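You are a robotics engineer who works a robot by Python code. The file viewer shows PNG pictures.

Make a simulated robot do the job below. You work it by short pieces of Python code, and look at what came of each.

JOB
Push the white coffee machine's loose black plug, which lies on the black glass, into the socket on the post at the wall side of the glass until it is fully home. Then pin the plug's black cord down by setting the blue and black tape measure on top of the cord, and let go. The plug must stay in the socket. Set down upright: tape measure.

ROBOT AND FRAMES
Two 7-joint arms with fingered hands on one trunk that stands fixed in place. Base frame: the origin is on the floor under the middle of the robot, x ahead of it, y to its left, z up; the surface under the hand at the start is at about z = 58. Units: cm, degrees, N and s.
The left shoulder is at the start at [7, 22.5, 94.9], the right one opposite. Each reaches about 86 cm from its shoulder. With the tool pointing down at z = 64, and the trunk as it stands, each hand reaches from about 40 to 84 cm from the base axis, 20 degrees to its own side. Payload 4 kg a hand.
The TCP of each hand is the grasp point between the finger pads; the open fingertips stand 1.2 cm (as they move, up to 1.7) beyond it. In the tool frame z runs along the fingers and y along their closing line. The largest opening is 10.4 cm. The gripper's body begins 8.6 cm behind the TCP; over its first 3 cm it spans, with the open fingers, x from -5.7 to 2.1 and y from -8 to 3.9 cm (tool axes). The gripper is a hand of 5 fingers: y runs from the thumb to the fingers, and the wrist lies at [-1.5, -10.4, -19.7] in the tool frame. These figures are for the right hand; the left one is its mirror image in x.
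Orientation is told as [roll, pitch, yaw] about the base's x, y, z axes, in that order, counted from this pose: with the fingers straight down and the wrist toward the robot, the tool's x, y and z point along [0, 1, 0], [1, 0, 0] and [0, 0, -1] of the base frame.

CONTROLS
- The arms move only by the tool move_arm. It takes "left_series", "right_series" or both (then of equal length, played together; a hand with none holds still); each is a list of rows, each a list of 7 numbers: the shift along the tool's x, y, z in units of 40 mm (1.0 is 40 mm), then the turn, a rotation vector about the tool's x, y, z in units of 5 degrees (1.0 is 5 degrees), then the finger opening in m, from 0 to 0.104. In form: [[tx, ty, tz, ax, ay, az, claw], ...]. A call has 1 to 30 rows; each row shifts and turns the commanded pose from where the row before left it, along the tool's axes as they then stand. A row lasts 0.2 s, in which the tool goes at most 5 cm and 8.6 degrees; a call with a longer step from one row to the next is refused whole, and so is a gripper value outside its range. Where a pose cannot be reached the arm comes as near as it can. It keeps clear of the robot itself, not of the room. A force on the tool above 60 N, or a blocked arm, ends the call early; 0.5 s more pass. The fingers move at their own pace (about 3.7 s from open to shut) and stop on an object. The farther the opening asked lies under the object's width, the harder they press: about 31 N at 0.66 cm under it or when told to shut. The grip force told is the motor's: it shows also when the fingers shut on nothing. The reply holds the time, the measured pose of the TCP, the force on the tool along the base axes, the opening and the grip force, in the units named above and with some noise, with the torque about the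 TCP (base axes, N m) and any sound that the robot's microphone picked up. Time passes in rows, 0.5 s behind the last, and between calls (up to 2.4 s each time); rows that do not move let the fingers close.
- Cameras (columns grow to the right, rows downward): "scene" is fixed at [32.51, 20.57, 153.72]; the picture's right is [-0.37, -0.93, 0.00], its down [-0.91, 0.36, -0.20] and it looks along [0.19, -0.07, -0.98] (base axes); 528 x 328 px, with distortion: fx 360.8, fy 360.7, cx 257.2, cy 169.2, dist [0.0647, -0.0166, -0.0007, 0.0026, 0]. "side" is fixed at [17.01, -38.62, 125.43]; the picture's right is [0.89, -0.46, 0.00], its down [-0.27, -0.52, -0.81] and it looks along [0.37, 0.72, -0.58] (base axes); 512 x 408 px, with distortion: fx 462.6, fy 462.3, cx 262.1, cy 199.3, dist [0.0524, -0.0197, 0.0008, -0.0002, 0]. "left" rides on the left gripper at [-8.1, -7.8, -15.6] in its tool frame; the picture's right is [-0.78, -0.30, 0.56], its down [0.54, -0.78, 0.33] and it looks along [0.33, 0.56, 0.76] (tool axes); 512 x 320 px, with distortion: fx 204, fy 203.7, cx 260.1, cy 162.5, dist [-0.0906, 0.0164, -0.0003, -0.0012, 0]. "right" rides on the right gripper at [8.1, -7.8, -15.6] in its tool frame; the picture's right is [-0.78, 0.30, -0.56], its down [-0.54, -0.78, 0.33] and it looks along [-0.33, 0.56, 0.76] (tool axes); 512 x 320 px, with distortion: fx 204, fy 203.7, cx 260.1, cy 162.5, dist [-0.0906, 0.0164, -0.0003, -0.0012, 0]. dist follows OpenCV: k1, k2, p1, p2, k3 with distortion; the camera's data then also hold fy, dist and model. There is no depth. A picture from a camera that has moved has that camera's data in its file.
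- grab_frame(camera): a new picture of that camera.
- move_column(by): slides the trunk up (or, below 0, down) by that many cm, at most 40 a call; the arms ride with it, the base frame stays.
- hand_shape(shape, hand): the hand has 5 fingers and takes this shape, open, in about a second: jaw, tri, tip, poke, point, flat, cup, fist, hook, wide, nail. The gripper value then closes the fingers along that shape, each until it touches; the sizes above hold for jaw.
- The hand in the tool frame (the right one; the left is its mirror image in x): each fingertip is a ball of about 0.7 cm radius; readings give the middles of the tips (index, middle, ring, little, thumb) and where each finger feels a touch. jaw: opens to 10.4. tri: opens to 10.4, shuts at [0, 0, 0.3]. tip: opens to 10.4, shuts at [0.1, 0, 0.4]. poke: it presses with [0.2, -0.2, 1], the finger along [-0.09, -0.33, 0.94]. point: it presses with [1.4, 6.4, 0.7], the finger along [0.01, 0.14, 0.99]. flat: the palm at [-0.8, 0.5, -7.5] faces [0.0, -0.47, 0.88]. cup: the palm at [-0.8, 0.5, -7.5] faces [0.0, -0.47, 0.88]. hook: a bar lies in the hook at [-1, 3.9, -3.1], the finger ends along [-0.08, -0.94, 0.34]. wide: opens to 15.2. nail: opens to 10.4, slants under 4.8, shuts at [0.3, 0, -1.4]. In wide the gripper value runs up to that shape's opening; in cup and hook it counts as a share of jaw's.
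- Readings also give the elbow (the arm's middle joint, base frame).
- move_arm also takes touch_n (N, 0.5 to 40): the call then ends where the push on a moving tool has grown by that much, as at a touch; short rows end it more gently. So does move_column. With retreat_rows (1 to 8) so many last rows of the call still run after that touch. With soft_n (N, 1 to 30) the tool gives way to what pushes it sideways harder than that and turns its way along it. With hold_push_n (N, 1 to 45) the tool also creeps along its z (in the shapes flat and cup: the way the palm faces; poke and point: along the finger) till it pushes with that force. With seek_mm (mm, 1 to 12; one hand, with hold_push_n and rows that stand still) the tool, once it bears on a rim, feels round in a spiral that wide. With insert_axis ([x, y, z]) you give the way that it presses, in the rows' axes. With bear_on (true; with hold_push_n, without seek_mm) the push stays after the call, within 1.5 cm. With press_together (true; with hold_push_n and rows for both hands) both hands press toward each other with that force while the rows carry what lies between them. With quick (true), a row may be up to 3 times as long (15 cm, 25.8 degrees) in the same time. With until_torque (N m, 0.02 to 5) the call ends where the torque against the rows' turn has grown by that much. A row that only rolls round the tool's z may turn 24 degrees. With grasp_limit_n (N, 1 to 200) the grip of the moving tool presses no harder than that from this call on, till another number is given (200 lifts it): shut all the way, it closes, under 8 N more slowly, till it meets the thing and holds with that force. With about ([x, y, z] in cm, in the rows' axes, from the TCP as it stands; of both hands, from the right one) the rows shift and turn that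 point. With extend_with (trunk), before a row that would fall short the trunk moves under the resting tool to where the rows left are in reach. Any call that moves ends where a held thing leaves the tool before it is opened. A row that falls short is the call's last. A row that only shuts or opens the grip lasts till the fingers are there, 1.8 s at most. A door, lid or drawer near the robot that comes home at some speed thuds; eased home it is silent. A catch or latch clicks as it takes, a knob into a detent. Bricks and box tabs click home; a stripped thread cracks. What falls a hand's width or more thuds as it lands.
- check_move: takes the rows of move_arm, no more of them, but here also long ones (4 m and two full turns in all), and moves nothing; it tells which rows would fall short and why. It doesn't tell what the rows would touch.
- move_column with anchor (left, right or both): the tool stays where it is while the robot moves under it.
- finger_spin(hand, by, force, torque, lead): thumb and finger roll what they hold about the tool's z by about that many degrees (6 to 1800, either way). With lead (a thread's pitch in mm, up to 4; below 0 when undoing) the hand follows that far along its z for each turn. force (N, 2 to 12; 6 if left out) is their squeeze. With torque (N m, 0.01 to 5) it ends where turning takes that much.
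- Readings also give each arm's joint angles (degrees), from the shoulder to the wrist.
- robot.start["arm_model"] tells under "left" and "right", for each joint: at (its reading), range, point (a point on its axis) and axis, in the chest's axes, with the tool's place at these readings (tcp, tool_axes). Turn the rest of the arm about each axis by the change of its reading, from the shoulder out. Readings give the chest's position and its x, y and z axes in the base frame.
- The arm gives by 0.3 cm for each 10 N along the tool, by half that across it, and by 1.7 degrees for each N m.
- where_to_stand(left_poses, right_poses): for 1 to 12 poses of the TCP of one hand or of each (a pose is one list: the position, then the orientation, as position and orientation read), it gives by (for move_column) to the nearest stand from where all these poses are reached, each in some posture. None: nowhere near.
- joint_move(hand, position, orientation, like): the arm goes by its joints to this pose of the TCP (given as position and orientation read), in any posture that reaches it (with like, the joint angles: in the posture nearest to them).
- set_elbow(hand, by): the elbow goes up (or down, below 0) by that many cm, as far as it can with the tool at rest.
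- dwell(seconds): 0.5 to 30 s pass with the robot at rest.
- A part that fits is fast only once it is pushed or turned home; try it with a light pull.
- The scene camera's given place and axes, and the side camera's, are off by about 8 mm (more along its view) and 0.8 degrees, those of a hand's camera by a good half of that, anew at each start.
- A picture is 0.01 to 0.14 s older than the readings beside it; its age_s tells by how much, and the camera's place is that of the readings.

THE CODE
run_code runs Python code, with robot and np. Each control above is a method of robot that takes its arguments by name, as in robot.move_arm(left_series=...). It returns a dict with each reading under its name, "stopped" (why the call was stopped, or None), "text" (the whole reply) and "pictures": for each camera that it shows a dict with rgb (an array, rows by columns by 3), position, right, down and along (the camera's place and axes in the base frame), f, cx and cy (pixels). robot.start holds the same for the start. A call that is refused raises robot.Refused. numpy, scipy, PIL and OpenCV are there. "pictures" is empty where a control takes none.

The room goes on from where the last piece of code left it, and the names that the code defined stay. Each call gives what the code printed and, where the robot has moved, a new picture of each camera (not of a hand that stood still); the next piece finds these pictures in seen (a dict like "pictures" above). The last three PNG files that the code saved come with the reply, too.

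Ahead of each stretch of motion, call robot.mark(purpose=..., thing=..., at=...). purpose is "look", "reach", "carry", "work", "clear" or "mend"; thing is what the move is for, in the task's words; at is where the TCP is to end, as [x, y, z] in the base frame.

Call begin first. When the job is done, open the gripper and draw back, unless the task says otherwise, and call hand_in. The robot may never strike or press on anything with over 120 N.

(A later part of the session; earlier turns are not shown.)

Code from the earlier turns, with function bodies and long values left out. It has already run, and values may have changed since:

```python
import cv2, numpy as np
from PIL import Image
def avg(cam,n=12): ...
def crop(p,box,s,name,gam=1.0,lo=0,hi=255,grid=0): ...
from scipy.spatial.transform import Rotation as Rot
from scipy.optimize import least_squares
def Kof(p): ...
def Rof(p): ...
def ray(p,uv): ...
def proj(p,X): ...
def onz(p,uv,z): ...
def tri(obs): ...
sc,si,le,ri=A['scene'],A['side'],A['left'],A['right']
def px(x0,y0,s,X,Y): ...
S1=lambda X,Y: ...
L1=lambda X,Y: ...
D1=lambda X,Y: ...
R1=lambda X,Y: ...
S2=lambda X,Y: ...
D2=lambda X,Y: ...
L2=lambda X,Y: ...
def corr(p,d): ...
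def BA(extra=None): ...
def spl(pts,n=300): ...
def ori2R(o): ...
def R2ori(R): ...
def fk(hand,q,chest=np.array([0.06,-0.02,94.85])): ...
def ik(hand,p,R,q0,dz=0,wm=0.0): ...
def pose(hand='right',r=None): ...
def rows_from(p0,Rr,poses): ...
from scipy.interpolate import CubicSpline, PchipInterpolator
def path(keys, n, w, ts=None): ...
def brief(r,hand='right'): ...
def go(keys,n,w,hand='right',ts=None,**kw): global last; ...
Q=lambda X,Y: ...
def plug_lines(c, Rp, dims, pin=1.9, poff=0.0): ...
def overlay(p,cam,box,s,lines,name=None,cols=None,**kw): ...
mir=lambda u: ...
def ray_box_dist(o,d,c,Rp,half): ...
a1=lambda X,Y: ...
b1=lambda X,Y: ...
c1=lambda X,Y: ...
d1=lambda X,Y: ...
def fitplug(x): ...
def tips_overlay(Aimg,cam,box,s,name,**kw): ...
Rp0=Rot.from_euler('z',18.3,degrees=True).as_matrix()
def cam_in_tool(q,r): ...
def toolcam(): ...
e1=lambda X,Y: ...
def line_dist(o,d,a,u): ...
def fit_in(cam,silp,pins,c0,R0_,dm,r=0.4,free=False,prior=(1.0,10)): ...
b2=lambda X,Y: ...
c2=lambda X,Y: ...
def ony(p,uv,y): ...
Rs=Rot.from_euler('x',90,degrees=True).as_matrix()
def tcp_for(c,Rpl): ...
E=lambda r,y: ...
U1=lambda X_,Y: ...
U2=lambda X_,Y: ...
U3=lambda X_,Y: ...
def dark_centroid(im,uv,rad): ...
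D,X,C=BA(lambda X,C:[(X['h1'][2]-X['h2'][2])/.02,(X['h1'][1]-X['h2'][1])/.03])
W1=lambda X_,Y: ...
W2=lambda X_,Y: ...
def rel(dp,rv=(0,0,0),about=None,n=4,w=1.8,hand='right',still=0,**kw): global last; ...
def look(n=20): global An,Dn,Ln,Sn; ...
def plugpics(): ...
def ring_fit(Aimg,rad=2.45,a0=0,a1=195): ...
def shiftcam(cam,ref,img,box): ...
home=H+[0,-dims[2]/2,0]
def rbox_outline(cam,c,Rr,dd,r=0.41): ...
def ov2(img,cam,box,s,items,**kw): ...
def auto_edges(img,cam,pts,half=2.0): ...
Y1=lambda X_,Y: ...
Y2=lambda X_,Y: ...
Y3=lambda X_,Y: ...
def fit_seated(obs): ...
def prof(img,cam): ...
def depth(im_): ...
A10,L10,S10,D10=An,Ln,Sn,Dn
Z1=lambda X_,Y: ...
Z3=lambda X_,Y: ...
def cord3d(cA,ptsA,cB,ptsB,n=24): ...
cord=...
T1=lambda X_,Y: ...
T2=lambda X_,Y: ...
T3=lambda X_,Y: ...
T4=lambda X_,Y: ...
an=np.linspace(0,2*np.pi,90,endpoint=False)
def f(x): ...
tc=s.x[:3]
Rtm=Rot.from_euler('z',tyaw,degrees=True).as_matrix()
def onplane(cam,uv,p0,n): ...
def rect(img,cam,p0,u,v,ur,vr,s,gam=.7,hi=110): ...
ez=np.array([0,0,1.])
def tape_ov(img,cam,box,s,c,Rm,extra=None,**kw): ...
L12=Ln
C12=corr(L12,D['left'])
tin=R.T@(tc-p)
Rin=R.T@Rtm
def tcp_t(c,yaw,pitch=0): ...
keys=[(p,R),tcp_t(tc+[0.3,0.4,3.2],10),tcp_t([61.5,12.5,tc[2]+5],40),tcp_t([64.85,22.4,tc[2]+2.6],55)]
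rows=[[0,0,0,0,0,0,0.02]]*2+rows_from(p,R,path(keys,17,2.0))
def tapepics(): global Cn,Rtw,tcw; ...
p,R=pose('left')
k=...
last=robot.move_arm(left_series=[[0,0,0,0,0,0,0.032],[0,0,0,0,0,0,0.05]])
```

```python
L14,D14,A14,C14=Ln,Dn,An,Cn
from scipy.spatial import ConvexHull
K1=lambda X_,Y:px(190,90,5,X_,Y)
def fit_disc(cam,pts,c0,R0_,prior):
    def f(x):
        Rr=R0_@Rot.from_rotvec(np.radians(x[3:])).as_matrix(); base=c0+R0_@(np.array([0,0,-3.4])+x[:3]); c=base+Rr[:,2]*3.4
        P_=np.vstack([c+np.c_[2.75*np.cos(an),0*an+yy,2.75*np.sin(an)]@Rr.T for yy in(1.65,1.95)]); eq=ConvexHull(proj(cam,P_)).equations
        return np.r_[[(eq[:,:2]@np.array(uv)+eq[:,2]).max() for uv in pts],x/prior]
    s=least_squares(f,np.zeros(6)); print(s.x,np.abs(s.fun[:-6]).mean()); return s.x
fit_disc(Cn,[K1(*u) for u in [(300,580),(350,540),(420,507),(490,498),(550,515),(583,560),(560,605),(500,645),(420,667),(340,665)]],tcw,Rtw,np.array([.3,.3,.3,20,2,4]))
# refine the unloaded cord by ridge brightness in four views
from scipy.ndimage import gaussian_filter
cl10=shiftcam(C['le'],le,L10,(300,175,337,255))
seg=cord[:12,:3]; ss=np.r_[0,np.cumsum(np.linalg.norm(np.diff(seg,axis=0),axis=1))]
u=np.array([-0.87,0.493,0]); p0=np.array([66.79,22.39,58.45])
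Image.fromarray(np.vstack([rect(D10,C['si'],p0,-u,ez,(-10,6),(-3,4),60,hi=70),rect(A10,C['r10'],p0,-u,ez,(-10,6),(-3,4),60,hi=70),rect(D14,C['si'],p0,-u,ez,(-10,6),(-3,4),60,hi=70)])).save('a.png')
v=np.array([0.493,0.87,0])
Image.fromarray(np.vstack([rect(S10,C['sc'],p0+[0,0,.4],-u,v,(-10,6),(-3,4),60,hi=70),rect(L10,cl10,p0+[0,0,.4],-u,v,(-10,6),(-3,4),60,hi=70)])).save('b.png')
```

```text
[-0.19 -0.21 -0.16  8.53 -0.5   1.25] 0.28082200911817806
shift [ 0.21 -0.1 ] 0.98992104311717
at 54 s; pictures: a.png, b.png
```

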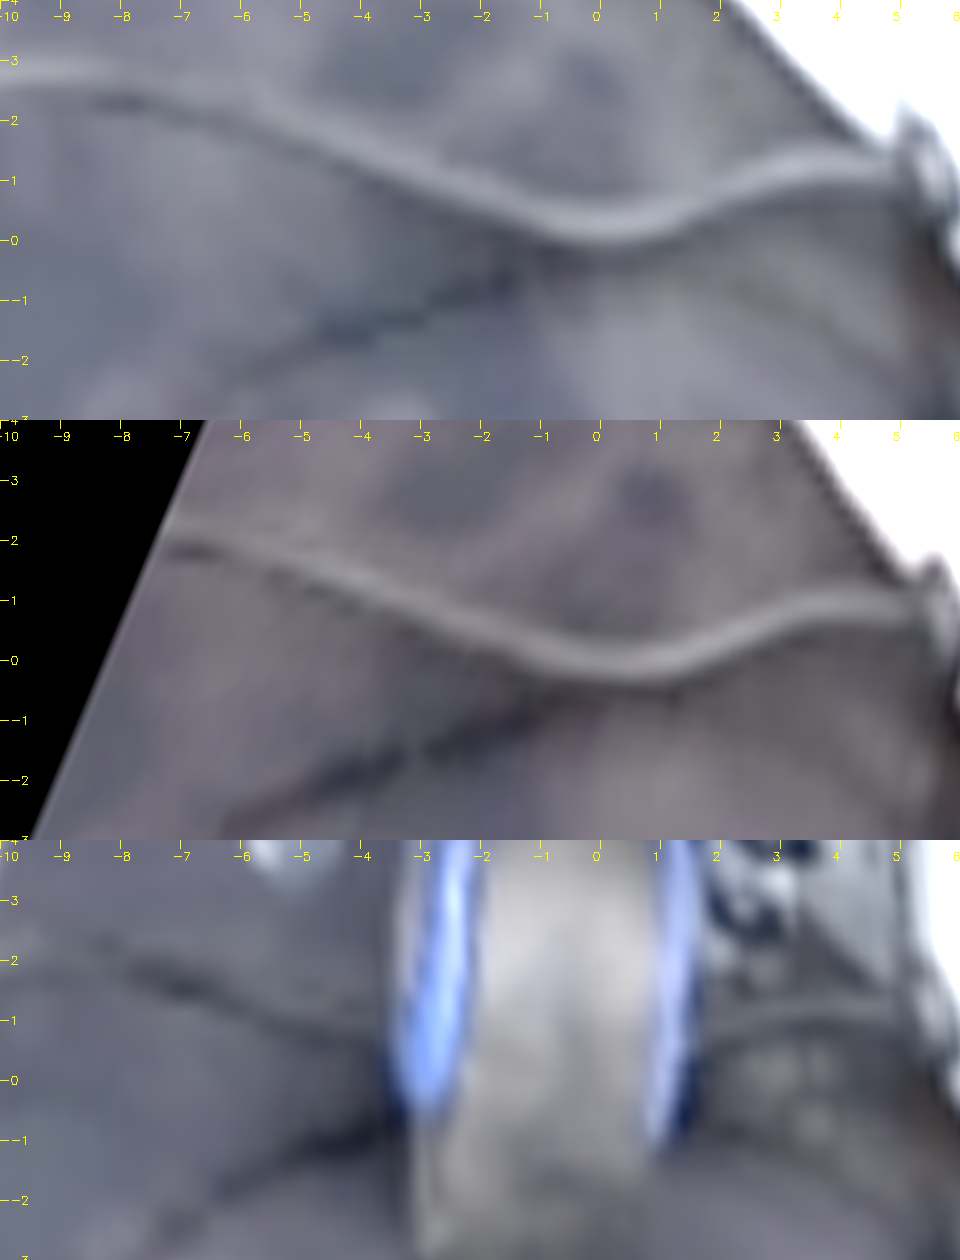

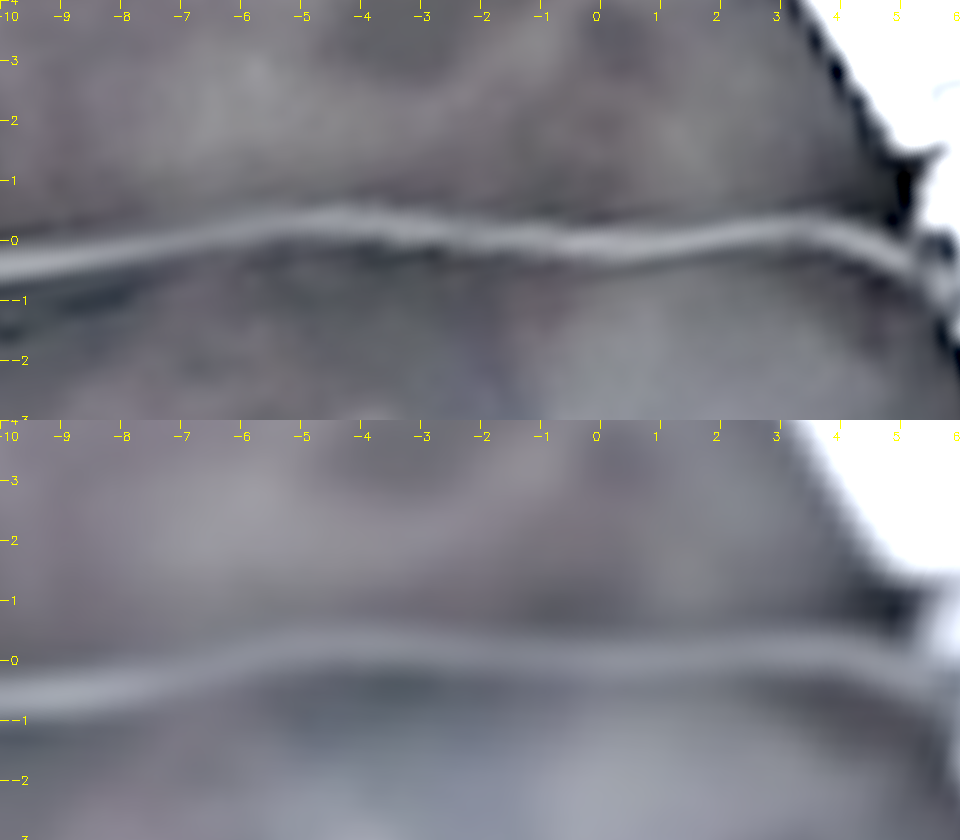

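```python
R25=lambda X_,Y:px(0,0,2.5,X_,Y)
c_init=cord3d(C['sc'],[S1(*u) for u in [(293,452),(280,475),(278,497),(295,516),(325,522),(370,508),(415,480),(455,440),(500,400),(550,370),(595,355),(625,362),(636,383),(628,405),(603,428)]],
   C['r1'],[R25(*u) for u in [(520,203),(495,186),(468,180),(447,195),(442,230),(455,270),(485,320),(525,360),(570,392),(610,435),(645,480),(665,520),(655,552),(630,558),(600,540)]],n=30)
print(c_init)
print(np.linalg.norm(np.diff(c_init[:,:3],axis=0),axis=1).sum(), np.linalg.norm(np.diff(cord[:,:3],axis=0),axis=1).sum()+np.linalg.norm(cord[-1,:3]-(home+[0,0,-1.9])))
```

```text
[[70.85 19.19 60.38  0.01]
 [70.34 19.98 60.08  0.01]
 [69.69 20.66 59.54  0.01]
 [68.55 20.82 59.87  0.13]
 [66.37 20.34 63.15  0.01]
 [67.06 19.56 59.53  0.02]
 [66.71 18.62 59.53  0.01]
 [66.57 17.62 59.58  0.  ]
 [66.6  16.6  59.59  0.  ]
 [66.68 15.59 59.69  0.01]
 [66.77 14.6  59.94  0.01]
 [66.91 13.66 60.34  0.  ]
 [67.1  12.75 60.85  0.  ]
 [67.32 11.88 61.43  0.01]
 [67.67 11.   61.73  0.  ]
 [68.09 10.07 61.76  0.01]
 [68.48  9.13 61.73  0.02]
 [68.8   8.17 61.75  0.01]
 [69.    7.21 61.9   0.01]
 [69.12  6.25 62.11  0.  ]
 [69.13  5.31 62.44  0.02]
 [69.11  4.36 62.75  0.01]
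 [68.97  3.43 63.1   0.01]
 [68.77  2.45 63.16  0.03]
 [68.37  1.52 63.    0.02]
 [67.72  0.88 62.49  0.  ]
 [67.92  0.25 59.14  0.  ]
 [66.52  1.27 60.71  0.31]
 [65.62  2.46 61.77  0.26]
 [65.01  3.54 62.69  0.06]]
40.480126515837526 29.20327692571753
at 54 s; pictures: none, as the robot has not moved
```

```python
import time
ci=np.array([(70.85,19.25,60.25),(70.33,20.05,59.95),(69.68,20.68,59.55),(68.85,20.85,59.2),(68.05,20.45,58.9),(67.35,19.6,58.8),(66.9,18.6,58.9),(66.7,17.6,59.15),(66.65,16.6,59.45),(66.68,15.59,59.72),(66.77,14.6,60.05),(66.93,13.66,60.42),(67.15,12.75,60.82),(67.45,11.85,61.25),(67.8,10.97,61.55),(68.15,10.05,61.75),(68.5,9.13,61.87),(68.8,8.17,61.95),(69,7.21,62.08),(69.12,6.25,62.27),(69.13,5.3,62.5),(69.11,4.36,62.75),(68.97,3.43,62.95),(68.77,2.45,63),(68.4,1.5,62.85),(67.85,.8,62.3),(67.1,.65,61.75),(66.35,1.3,61.5),(65.8,2.45,61.57),(65.35,3.9,61.57)])
N=20
dn=spl(ci,2000); sl=np.r_[0,np.cumsum(np.linalg.norm(np.diff(dn,axis=0),axis=1))]; print(sl[-1])
nodes0=np.array([np.interp(np.linspace(0,sl[-1],N+1),sl,dn[:,k]) for k in range(3)]).T
E0=np.diff(nodes0,axis=0); ell=np.linalg.norm(E0,axis=1).mean(); ZF=58.7
# state: absolute rotation of each segment from its first lie
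def shape(x,Rend):
    Rr=Rot.from_rotvec(np.vstack([[0,0,0],x.reshape(-1,3),Rend])); return np.vstack([nodes0[0],nodes0[0]+np.cumsum(Rr.apply(E0),0)]),Rr
Bq=[Rot.identity()]
for i in range(1,N):
    a,b=E0[i-1]/np.linalg.norm(E0[i-1]),E0[i]/np.linalg.norm(E0[i]); c=np.cross(a,b); Bq.append(Rot.from_rotvec(c/np.linalg.norm(c)*np.arccos(a@b))*Bq[-1])
Bq=Rot.concatenate(Bq)
def solve(x,Rend,Pend,straight,EI=8,extra=None,w=0.003,nf=60):
    def f(x):
        P_,Rr=shape(x,Rend); Q_=Rr*Bq if straight else Rr
        th_=(Q_[:-1].inv()*Q_[1:]).as_rotvec()
        r=[np.sqrt(EI/ell)*th_.ravel(),10*(P_[-1]-Pend),10*np.minimum(P_[:,2]-ZF,0),np.sqrt(2*w*ell*np.maximum(P_[:,2]-30,1))]
        if extra: r.append(extra(P_))
        return np.concatenate(r)
    s=least_squares(f,x,max_nfev=nf); return s.x,s
Pe=home+[0,0,-1.9]; Re=Rot.from_matrix(Rs@Rp0.T).as_rotvec()
res={}
t0=time.time()
for straight in(False,True):
    x=np.zeros((N-2)*3); 
    x,s=solve(x,np.zeros(3),nodes0[-1],straight); Pi=shape(x,np.zeros(3))[0]
    fpath=PchipInterpolator([0,.15,.5,.85,1],[nodes0[-1],nodes0[-1]+[-.5,.6,3.4],[61,15.6,67.8],[57,29,65],Pe])
    for t in np.linspace(0,1,13)[1:]: x,s=solve(x,Re*max(0,(t-.1)/.9),fpath(t),straight,nf=25)
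    x,s=solve(x,Re,Pe,straight,nf=200)
    P_=shape(x,Re)[0]; res[straight]=(x,Pi,P_); print(straight,'force on plug',100*(P_[-1]-Pe),time.time()-t0)
def plot(curves,name):
    im=np.full((900,1400,3),255,np.uint8)
    for P_,col in curves:
        cv2.polylines(im,[np.c_[(38-P_[:,1])*18,(75-P_[:,0])*18].astype(np.int32)],False,col,2,cv2.LINE_AA)
        cv2.polylines(im,[np.c_[(38-P_[:,1])*18,800-(P_[:,2]-58.45)*18].astype(np.int32)],False,col,2,cv2.LINE_AA)
        cv2.polylines(im,[np.c_[1200-(P_-p0)@u*24,800-(P_[:,2]-58.45)*24].astype(np.int32)],False,col,2,cv2.LINE_AA)
    Image.fromarray(im).save(name)
plot([(ci,(0,0,0)),(cord[:,:3],(0,0,0)),(res[False][1],(255,0,0)),(res[False][2],(255,0,0)),(res[True][1],(0,0,255)),(res[True][2],(0,0,255))],'a.png')
```

```text
30.18606098375568
False force on plug [-0.11 -0.14  0.82] 1.0449111461639404
True force on plug [-0.2   0.16  0.69] 2.7810256481170654
at 54 s; pictures: a.png
```

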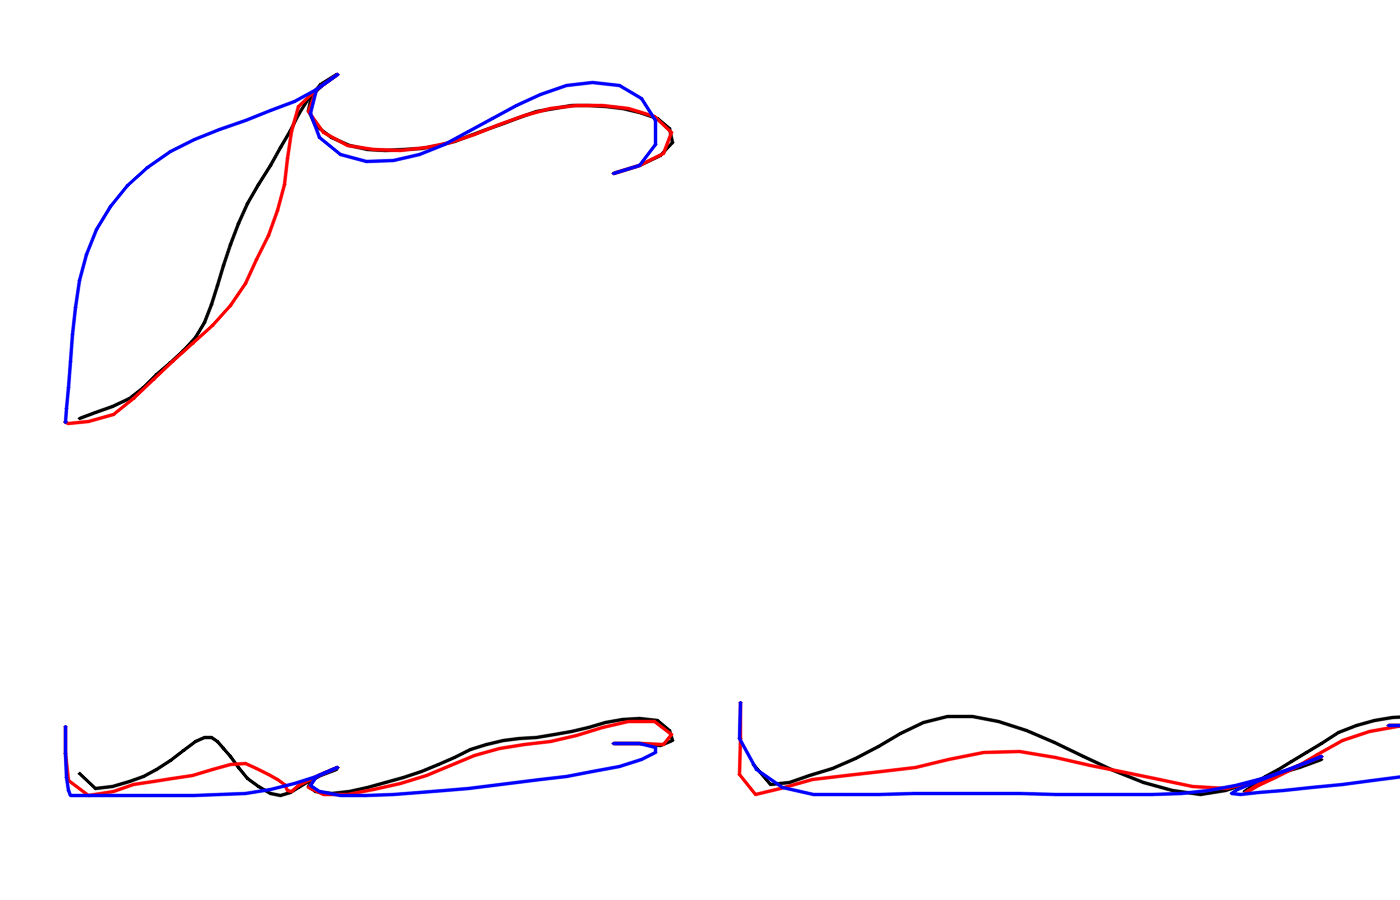

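```python
p,R=pose('left')
kn=tri([(C['si'],(357.5,222.5)),(C['r10'],(65.5,33)),(C['sc'],(210.5,107))]); print('knuckle',kn,R.T@(kn[0]-p))
robot.mark(purpose='mend',thing='tape measure, leaning on the cord',at=[65.25,21.5,63.7])
last=robot.move_arm(left_series=[[0,0,0,0,0,0,0.02]]*4); brief(last,'left')
tapepics()
```

```text
knuckle (array([68.47, 18.45, 67.39]), [[0.7, 0.9], [-1.1, -1.0], [-0.1, 0.0]]) [ 0.63  5.14 -3.89]
t 55.5 stopped None
   left_position: [64.83, 22.09, 63.54]
   left_orientation: [23.2, -0.4, -34.7]
   left_wrist_force: [0.2, -1.3, -0.2]
   left_mean force: [0.75, -0.66, 0.14]
   left_wrist_torque: [-0.01, -0.03, -0.04]
   left_width: 2.52
   left_grasp_force: 18.0
   left_shape: tri
   left_fingertips: [[-0.92, 1.96, 0.34], [0.92, 1.99, 0.4], [2.54, -0.55, -6.48], [3.64, -0.7, -7.05], [-0.02, -2.21, 0.33]]
   left_touch: [[-0.9, 1.49, 0.41], [0.95, 1.44, 0.41], -, -, [-0.03, -1.73, 0.26]]
   left_joint angles: [52.1, 40.2, -57.2, 92.5, 35.7, -61.7, 5.2]
   left_elbow: [28.73, 42.64, 79.71]
   left joints allow a turn about the tool's z of: [120.0, -180.0]
   chest position: [-0.07, 0.01, 95.03]
at 56 s; pictures: scene, left, side, a.png, b.png, c.png
```

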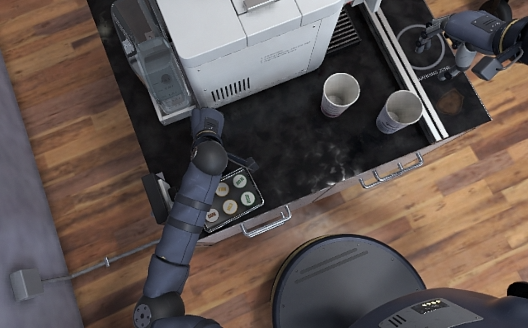

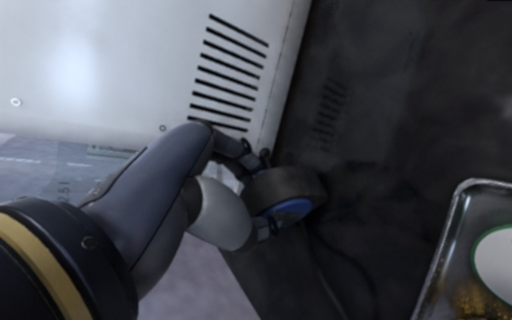

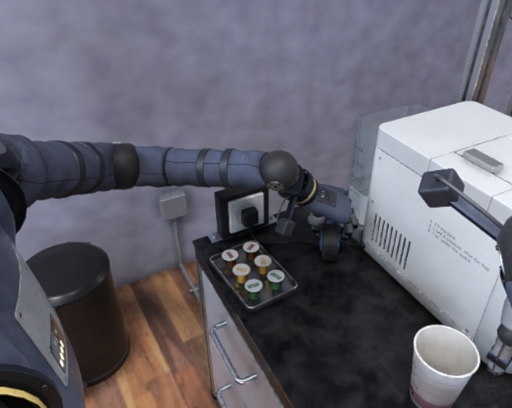

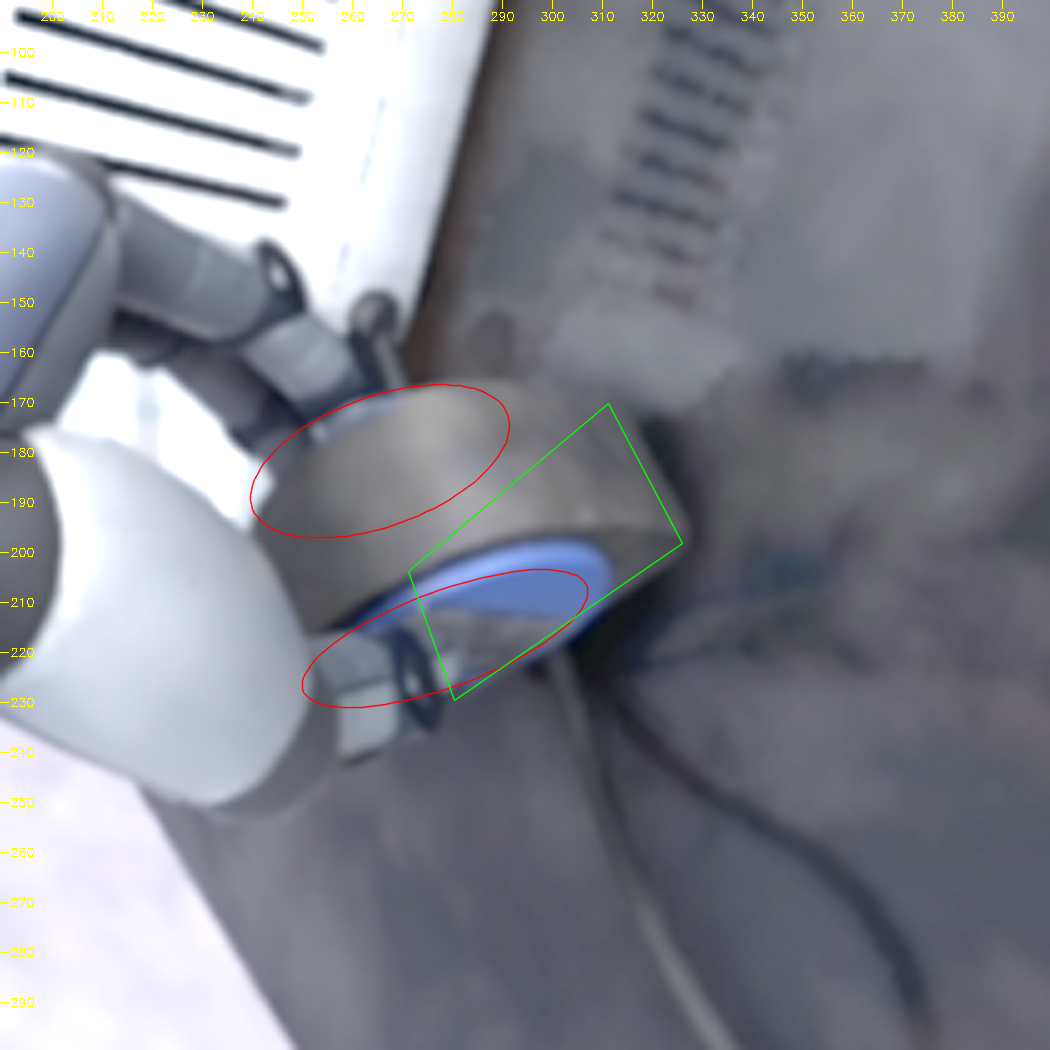

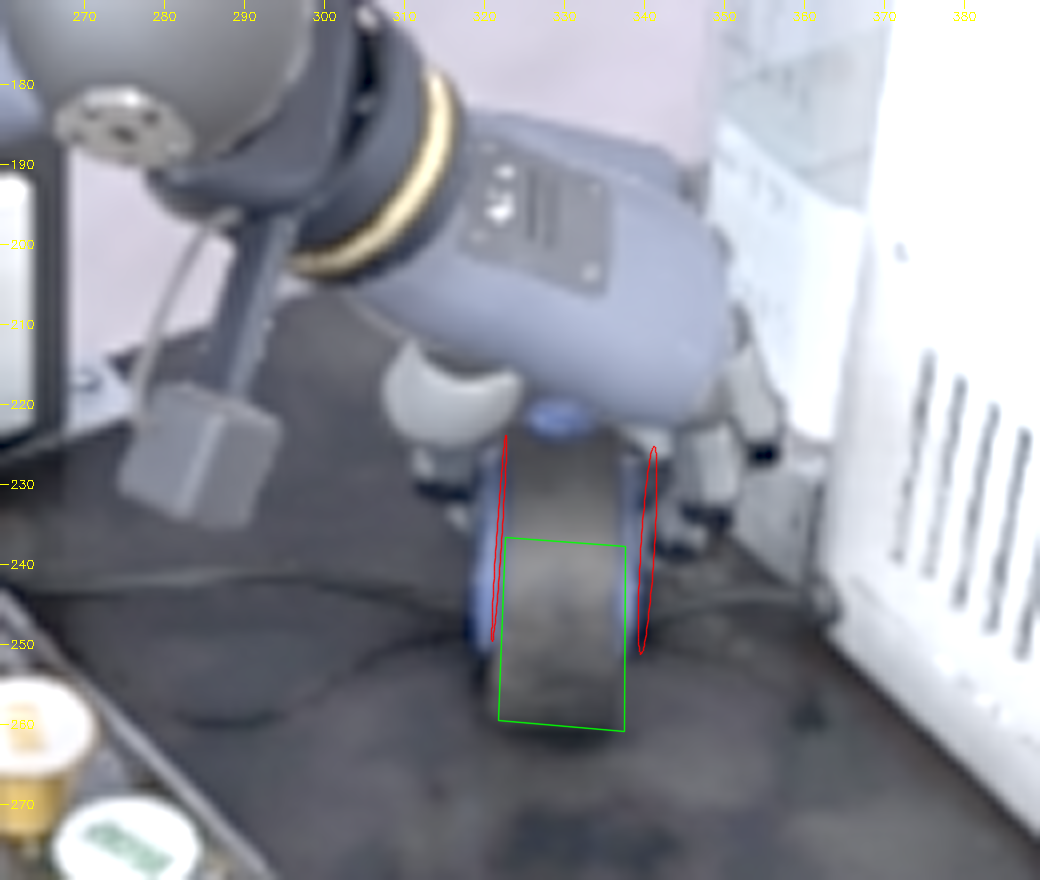

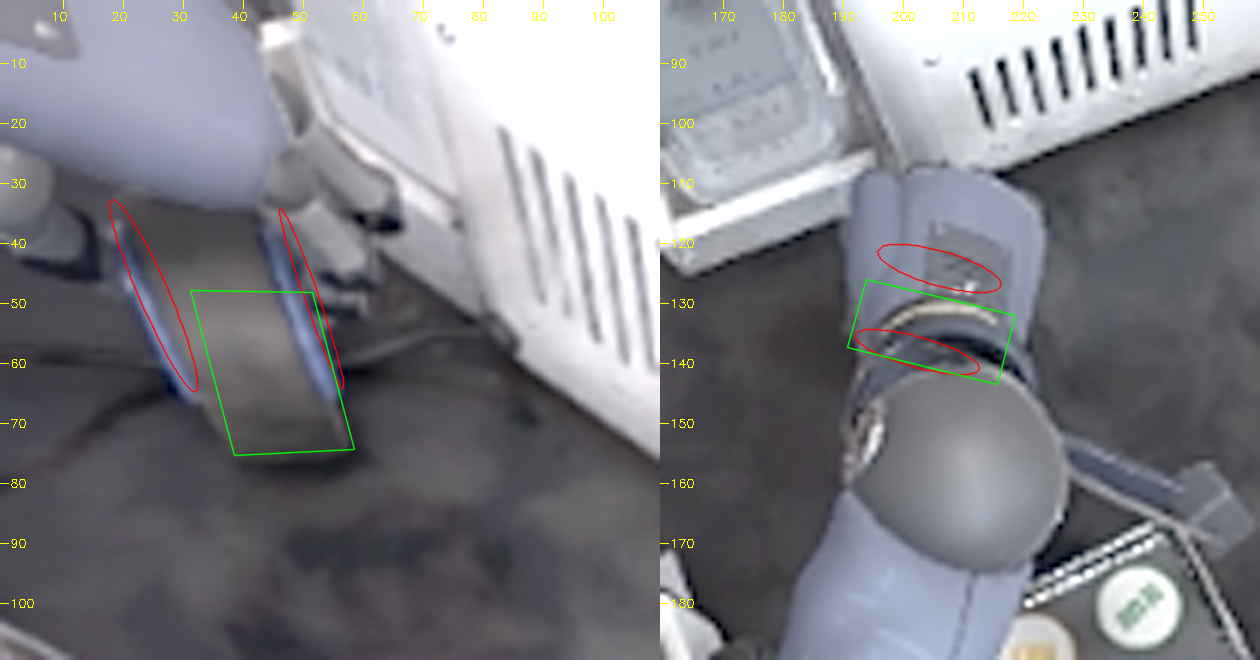

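```python
L15,D15,A15,C15=Ln,Dn,An,Cn
a=rect(L12,C12,tc+1.95*Rtm[:,1],Rtm[:,0],Rtm[:,2],(-6,5),(-6,4),55,hi=110)
b=rect(Ln,Cn,tcw+2.03*Rtw[:,1],Rtw[:,0],Rtw[:,2],(-6,5),(-6,4),55,hi=90)
Image.fromarray(np.hstack([a,b])).save('a.png')
Image.fromarray(np.vstack([crop(L12,(245,160,340,235),10,None,.7,0,110,10),crop(Ln,(245,160,340,235),10,None,.7,0,80,10)])).save('b.png')
```

```text
at 56 s; pictures: a.png, b.png
```

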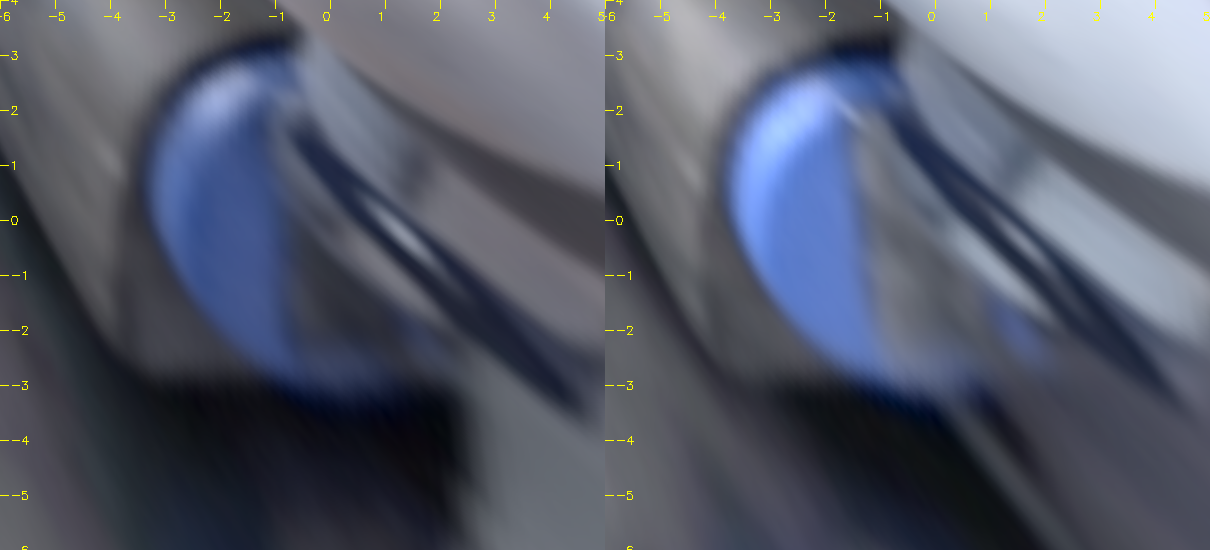

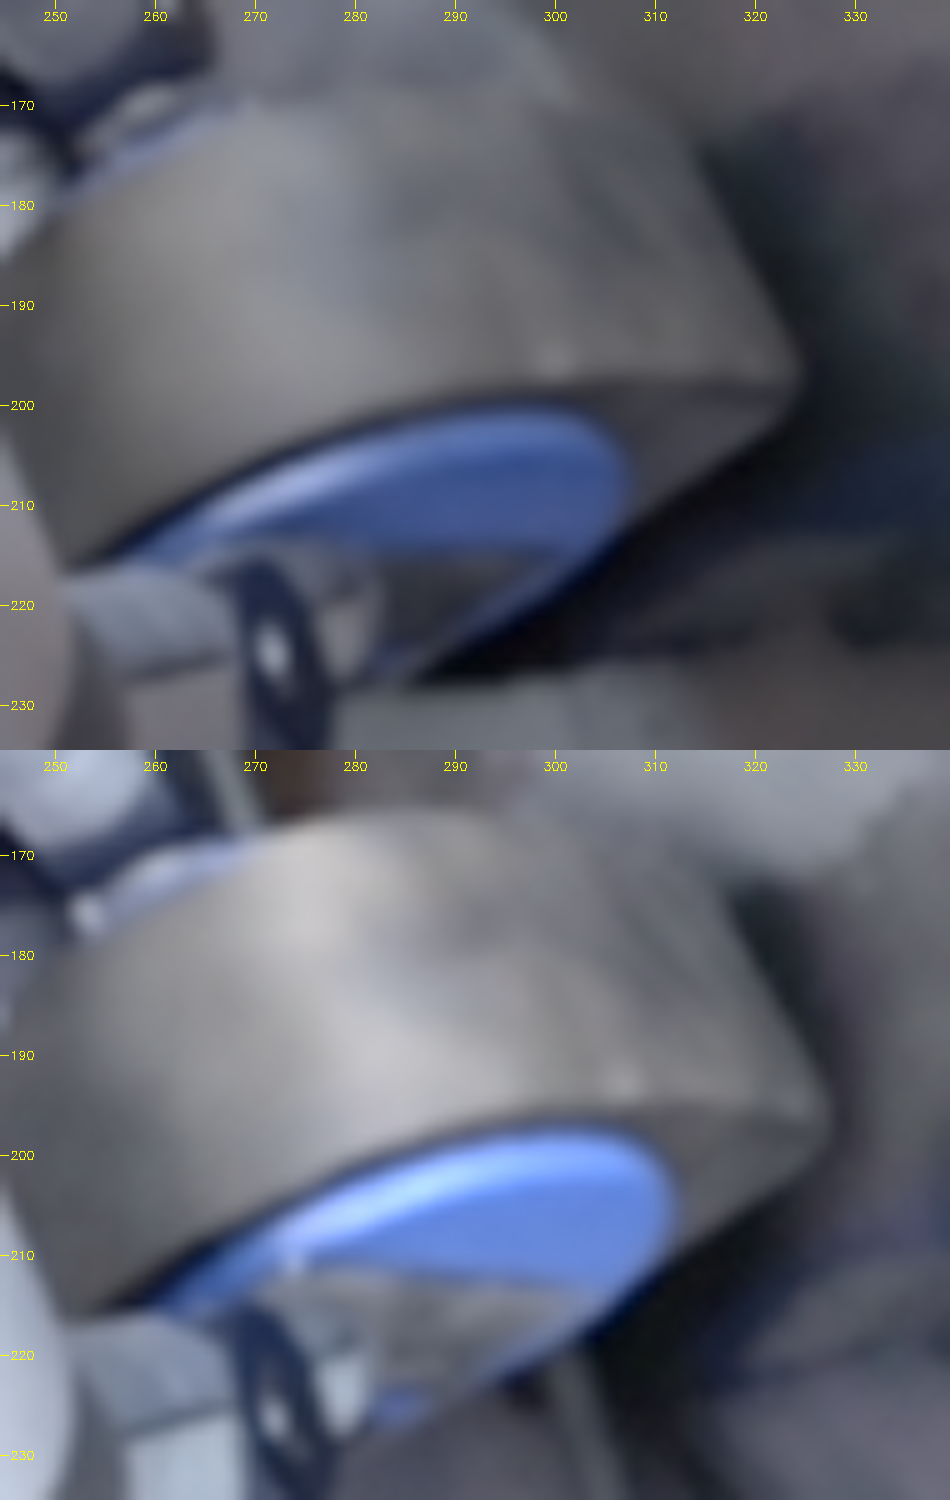

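```python
tin=tin+Rin@np.array([-0.45,0.08,-0.03]); Rin=Rin@Rot.from_euler('y',-3.3,degrees=True).as_matrix()
p,R=pose('left'); c_now=p+R@tin; print(c_now,Rot.from_matrix(R@Rin).as_euler('ZYX',degrees=True))
yw=56; lg=np.array([np.cos(np.radians(yw)),np.sin(np.radians(yw)),0])
c_to=p0+0.6*u-1.8*lg; c_to[2]=tc[2]; print(c_to)
keys=[(p,R),tcp_t(c_now+[0,0,1.15],55.3,-8.3),tcp_t(c_to+[0,0,1.6],yw,-8.5)]
robot.mark(purpose='mend',thing='tape measure onto the dip of the cord',at=[float(v) for v in keys[-1][0]-[0,0,1.1]])
last=robot.move_arm(left_series=rows_from(p,R,path(keys,6,2.0))); brief(last,'left')
tapepics()
Image.fromarray(np.vstack([rect(D10,C['si'],p0,-u,ez,(-10,6),(-3,4),60,hi=70),rect(Dn,C['si'],p0,-u,ez,(-10,6),(-3,4),60,hi=70),rect(Ln,Cn,p0,-u,ez,(-10,6),(-3,4),60,hi=70)])).save('c.png')
```

```text
[64.66 21.91 62.14] [55.22 -8.4  -0.19]
[65.26 21.19 61.83]
t 57.4 stopped None
   left_position: [65.24, 21.57, 64.81]
   left_orientation: [23.0, -0.3, -34.2]
   left_wrist_force: [0.4, 0.1, -2.8]
   left_wrist_torque: [0.0, 0.0, -0.01]
   left_width: 2.25
   left_grasp_force: 18.7
   left_shape: tri
   left_fingertips: [[-0.94, 1.8, 0.42], [0.98, 1.86, 0.4], [2.52, -0.32, -6.52], [3.7, -0.54, -7.06], [-0.02, -2.21, 0.33]]
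   left_touch: [[-0.89, 1.43, 0.39], [0.86, 1.42, 0.44], -, -, [0.03, -1.85, 0.3]]
   left_joint angles: [53.7, 38.8, -57.0, 91.9, 36.0, -63.8, 5.4]
   left_elbow: [28.91, 41.82, 79.87]
   left joints allow a turn about the tool's z of: [110.0, -170.0]
   chest position: [-0.05, 0.03, 95.03]
at 57 s; pictures: scene, left, side, a.png, b.png, c.png
```

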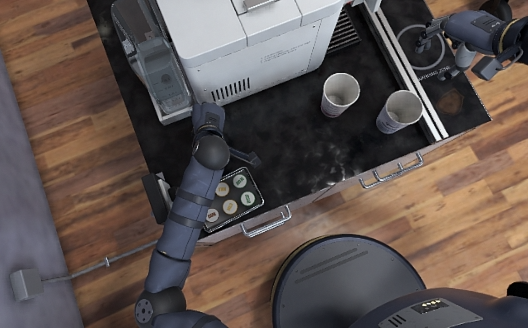

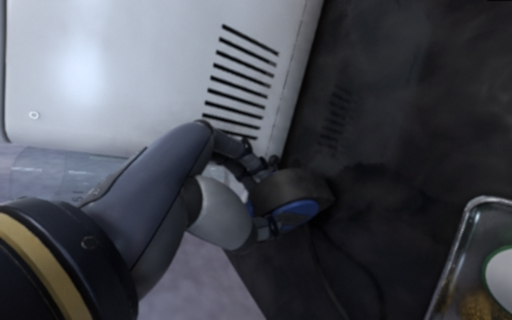

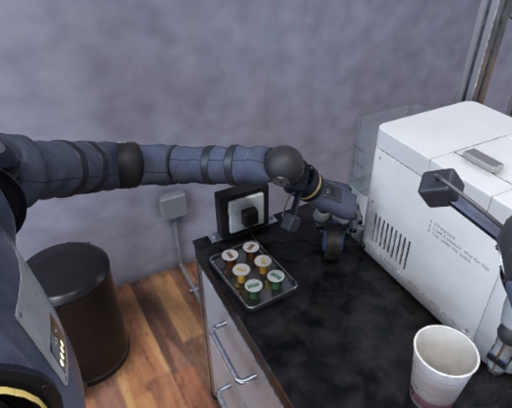

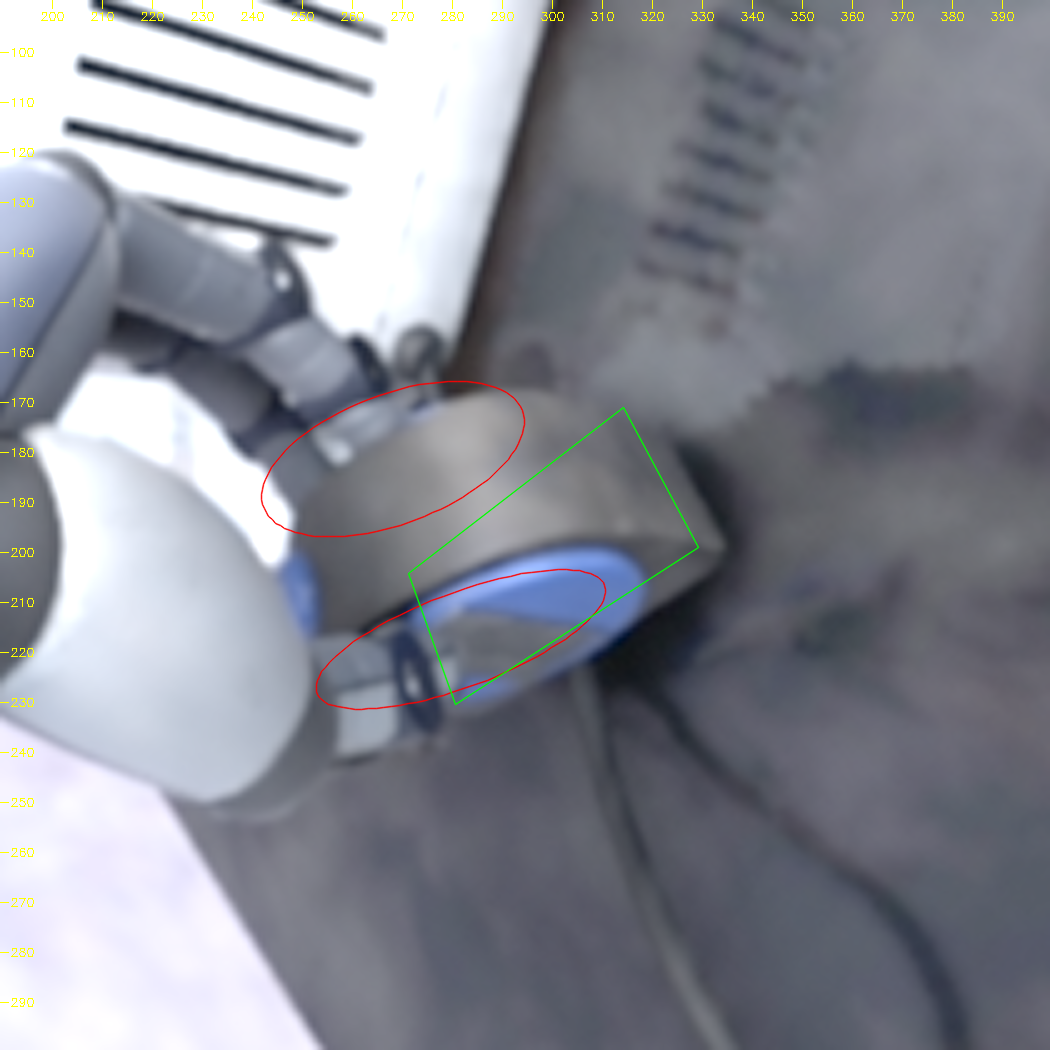

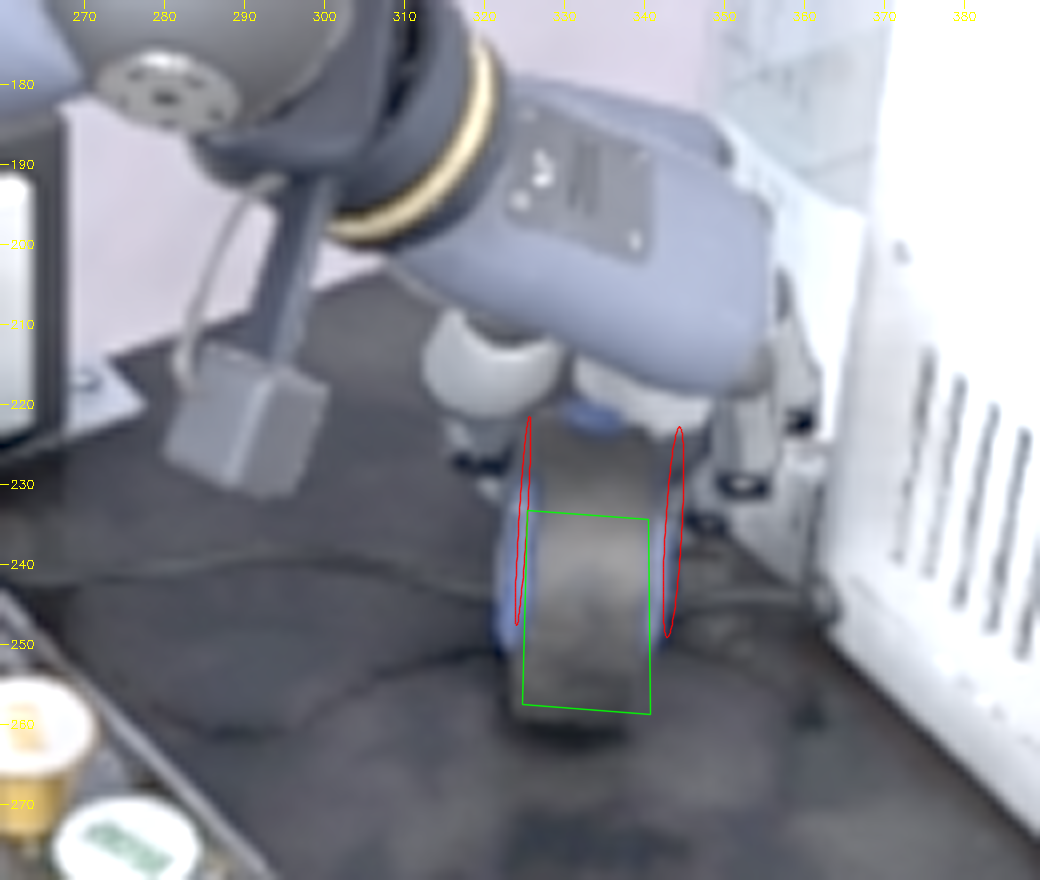

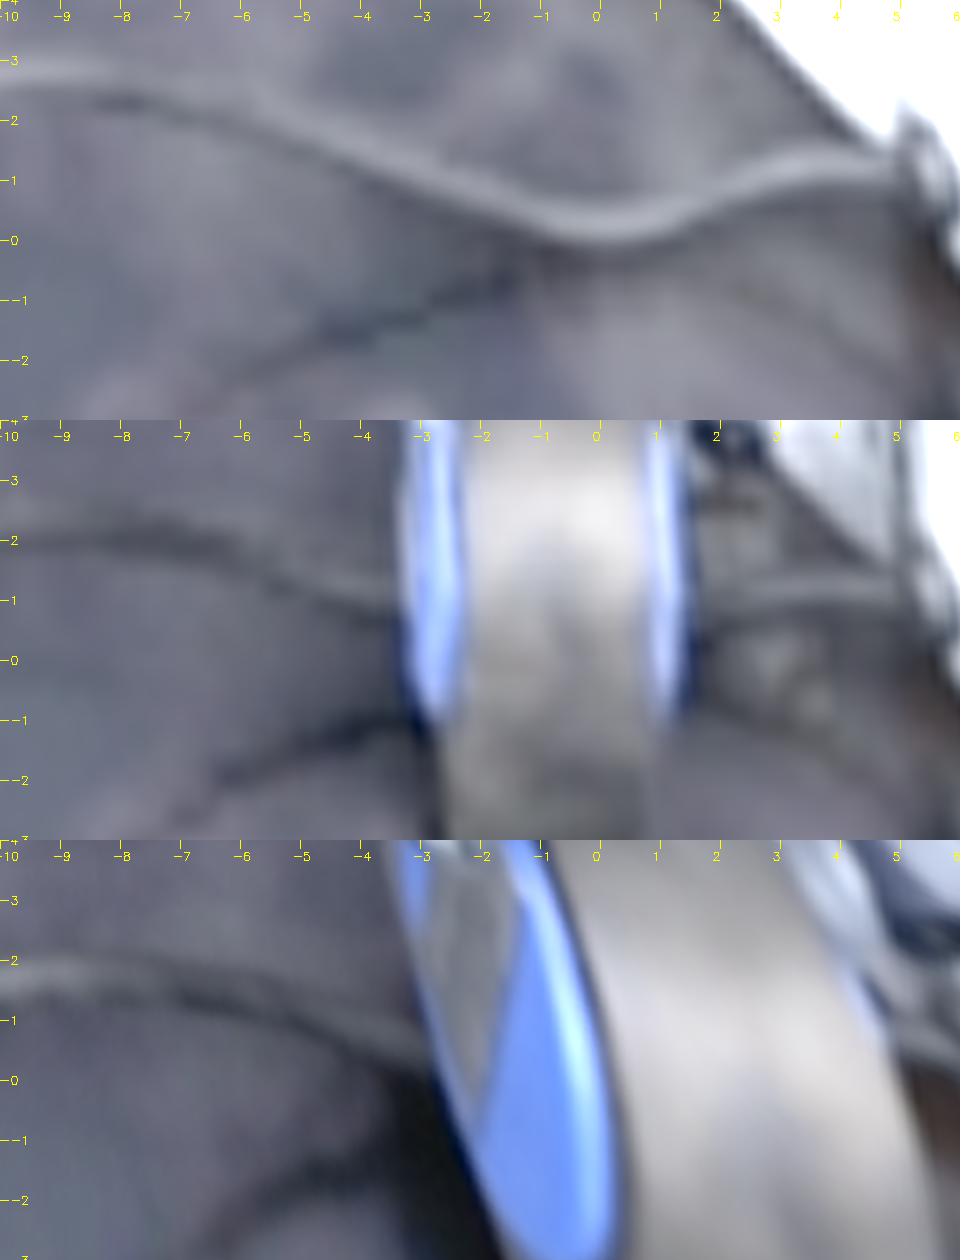

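```python
L16,D16,A16,C16=Ln,Dn,An,Cn
a=rect(L12,C12,tc+1.95*Rtm[:,1],Rtm[:,0],Rtm[:,2],(-6,5),(-6,4),55,hi=110)
b=rect(Ln,Cn,tcw+2.02*Rtw[:,1],Rtw[:,0],Rtw[:,2],(-6,5),(-6,4),55,hi=90)
Image.fromarray(np.hstack([a,b])).save('a.png')
Image.fromarray(np.hstack([tape_ov(A15,C['r10'],(0,10,100,100),7,tcw,Rtw,gam=.6,hi=110,grid=10),tape_ov(An,C['r10'],(0,10,100,100),7,tcw,Rtw,gam=.6,hi=110,grid=10)])).save('b.png')
fit_disc(Cn,[K1(*u_) for u_ in [(415,620),(460,588),(520,560),(580,546),(625,556),(647,595),(620,635),(560,672),(500,702),(460,712)]],tcw,Rtw,np.array([1,.1,1,3,2,2]))
B1=lambda X_,Y:px(245,160,10,X_,Y)
fit_disc(C12,[B1(*u_) for u_ in [(120,555),(220,495),(350,440),(500,408),(590,425),(635,490),(590,560),(500,625),(400,680)]],tc,Rtm,np.array([1,.1,1,3,2,2]));
```

```text
[ 0.07  0.09 -1.51  1.55  0.14  3.64] 0.44819172713078925
[ 0.14  0.04 -0.42  1.38  0.07  1.22] 0.23276301065721977
at 57 s; pictures: a.png, b.png
```

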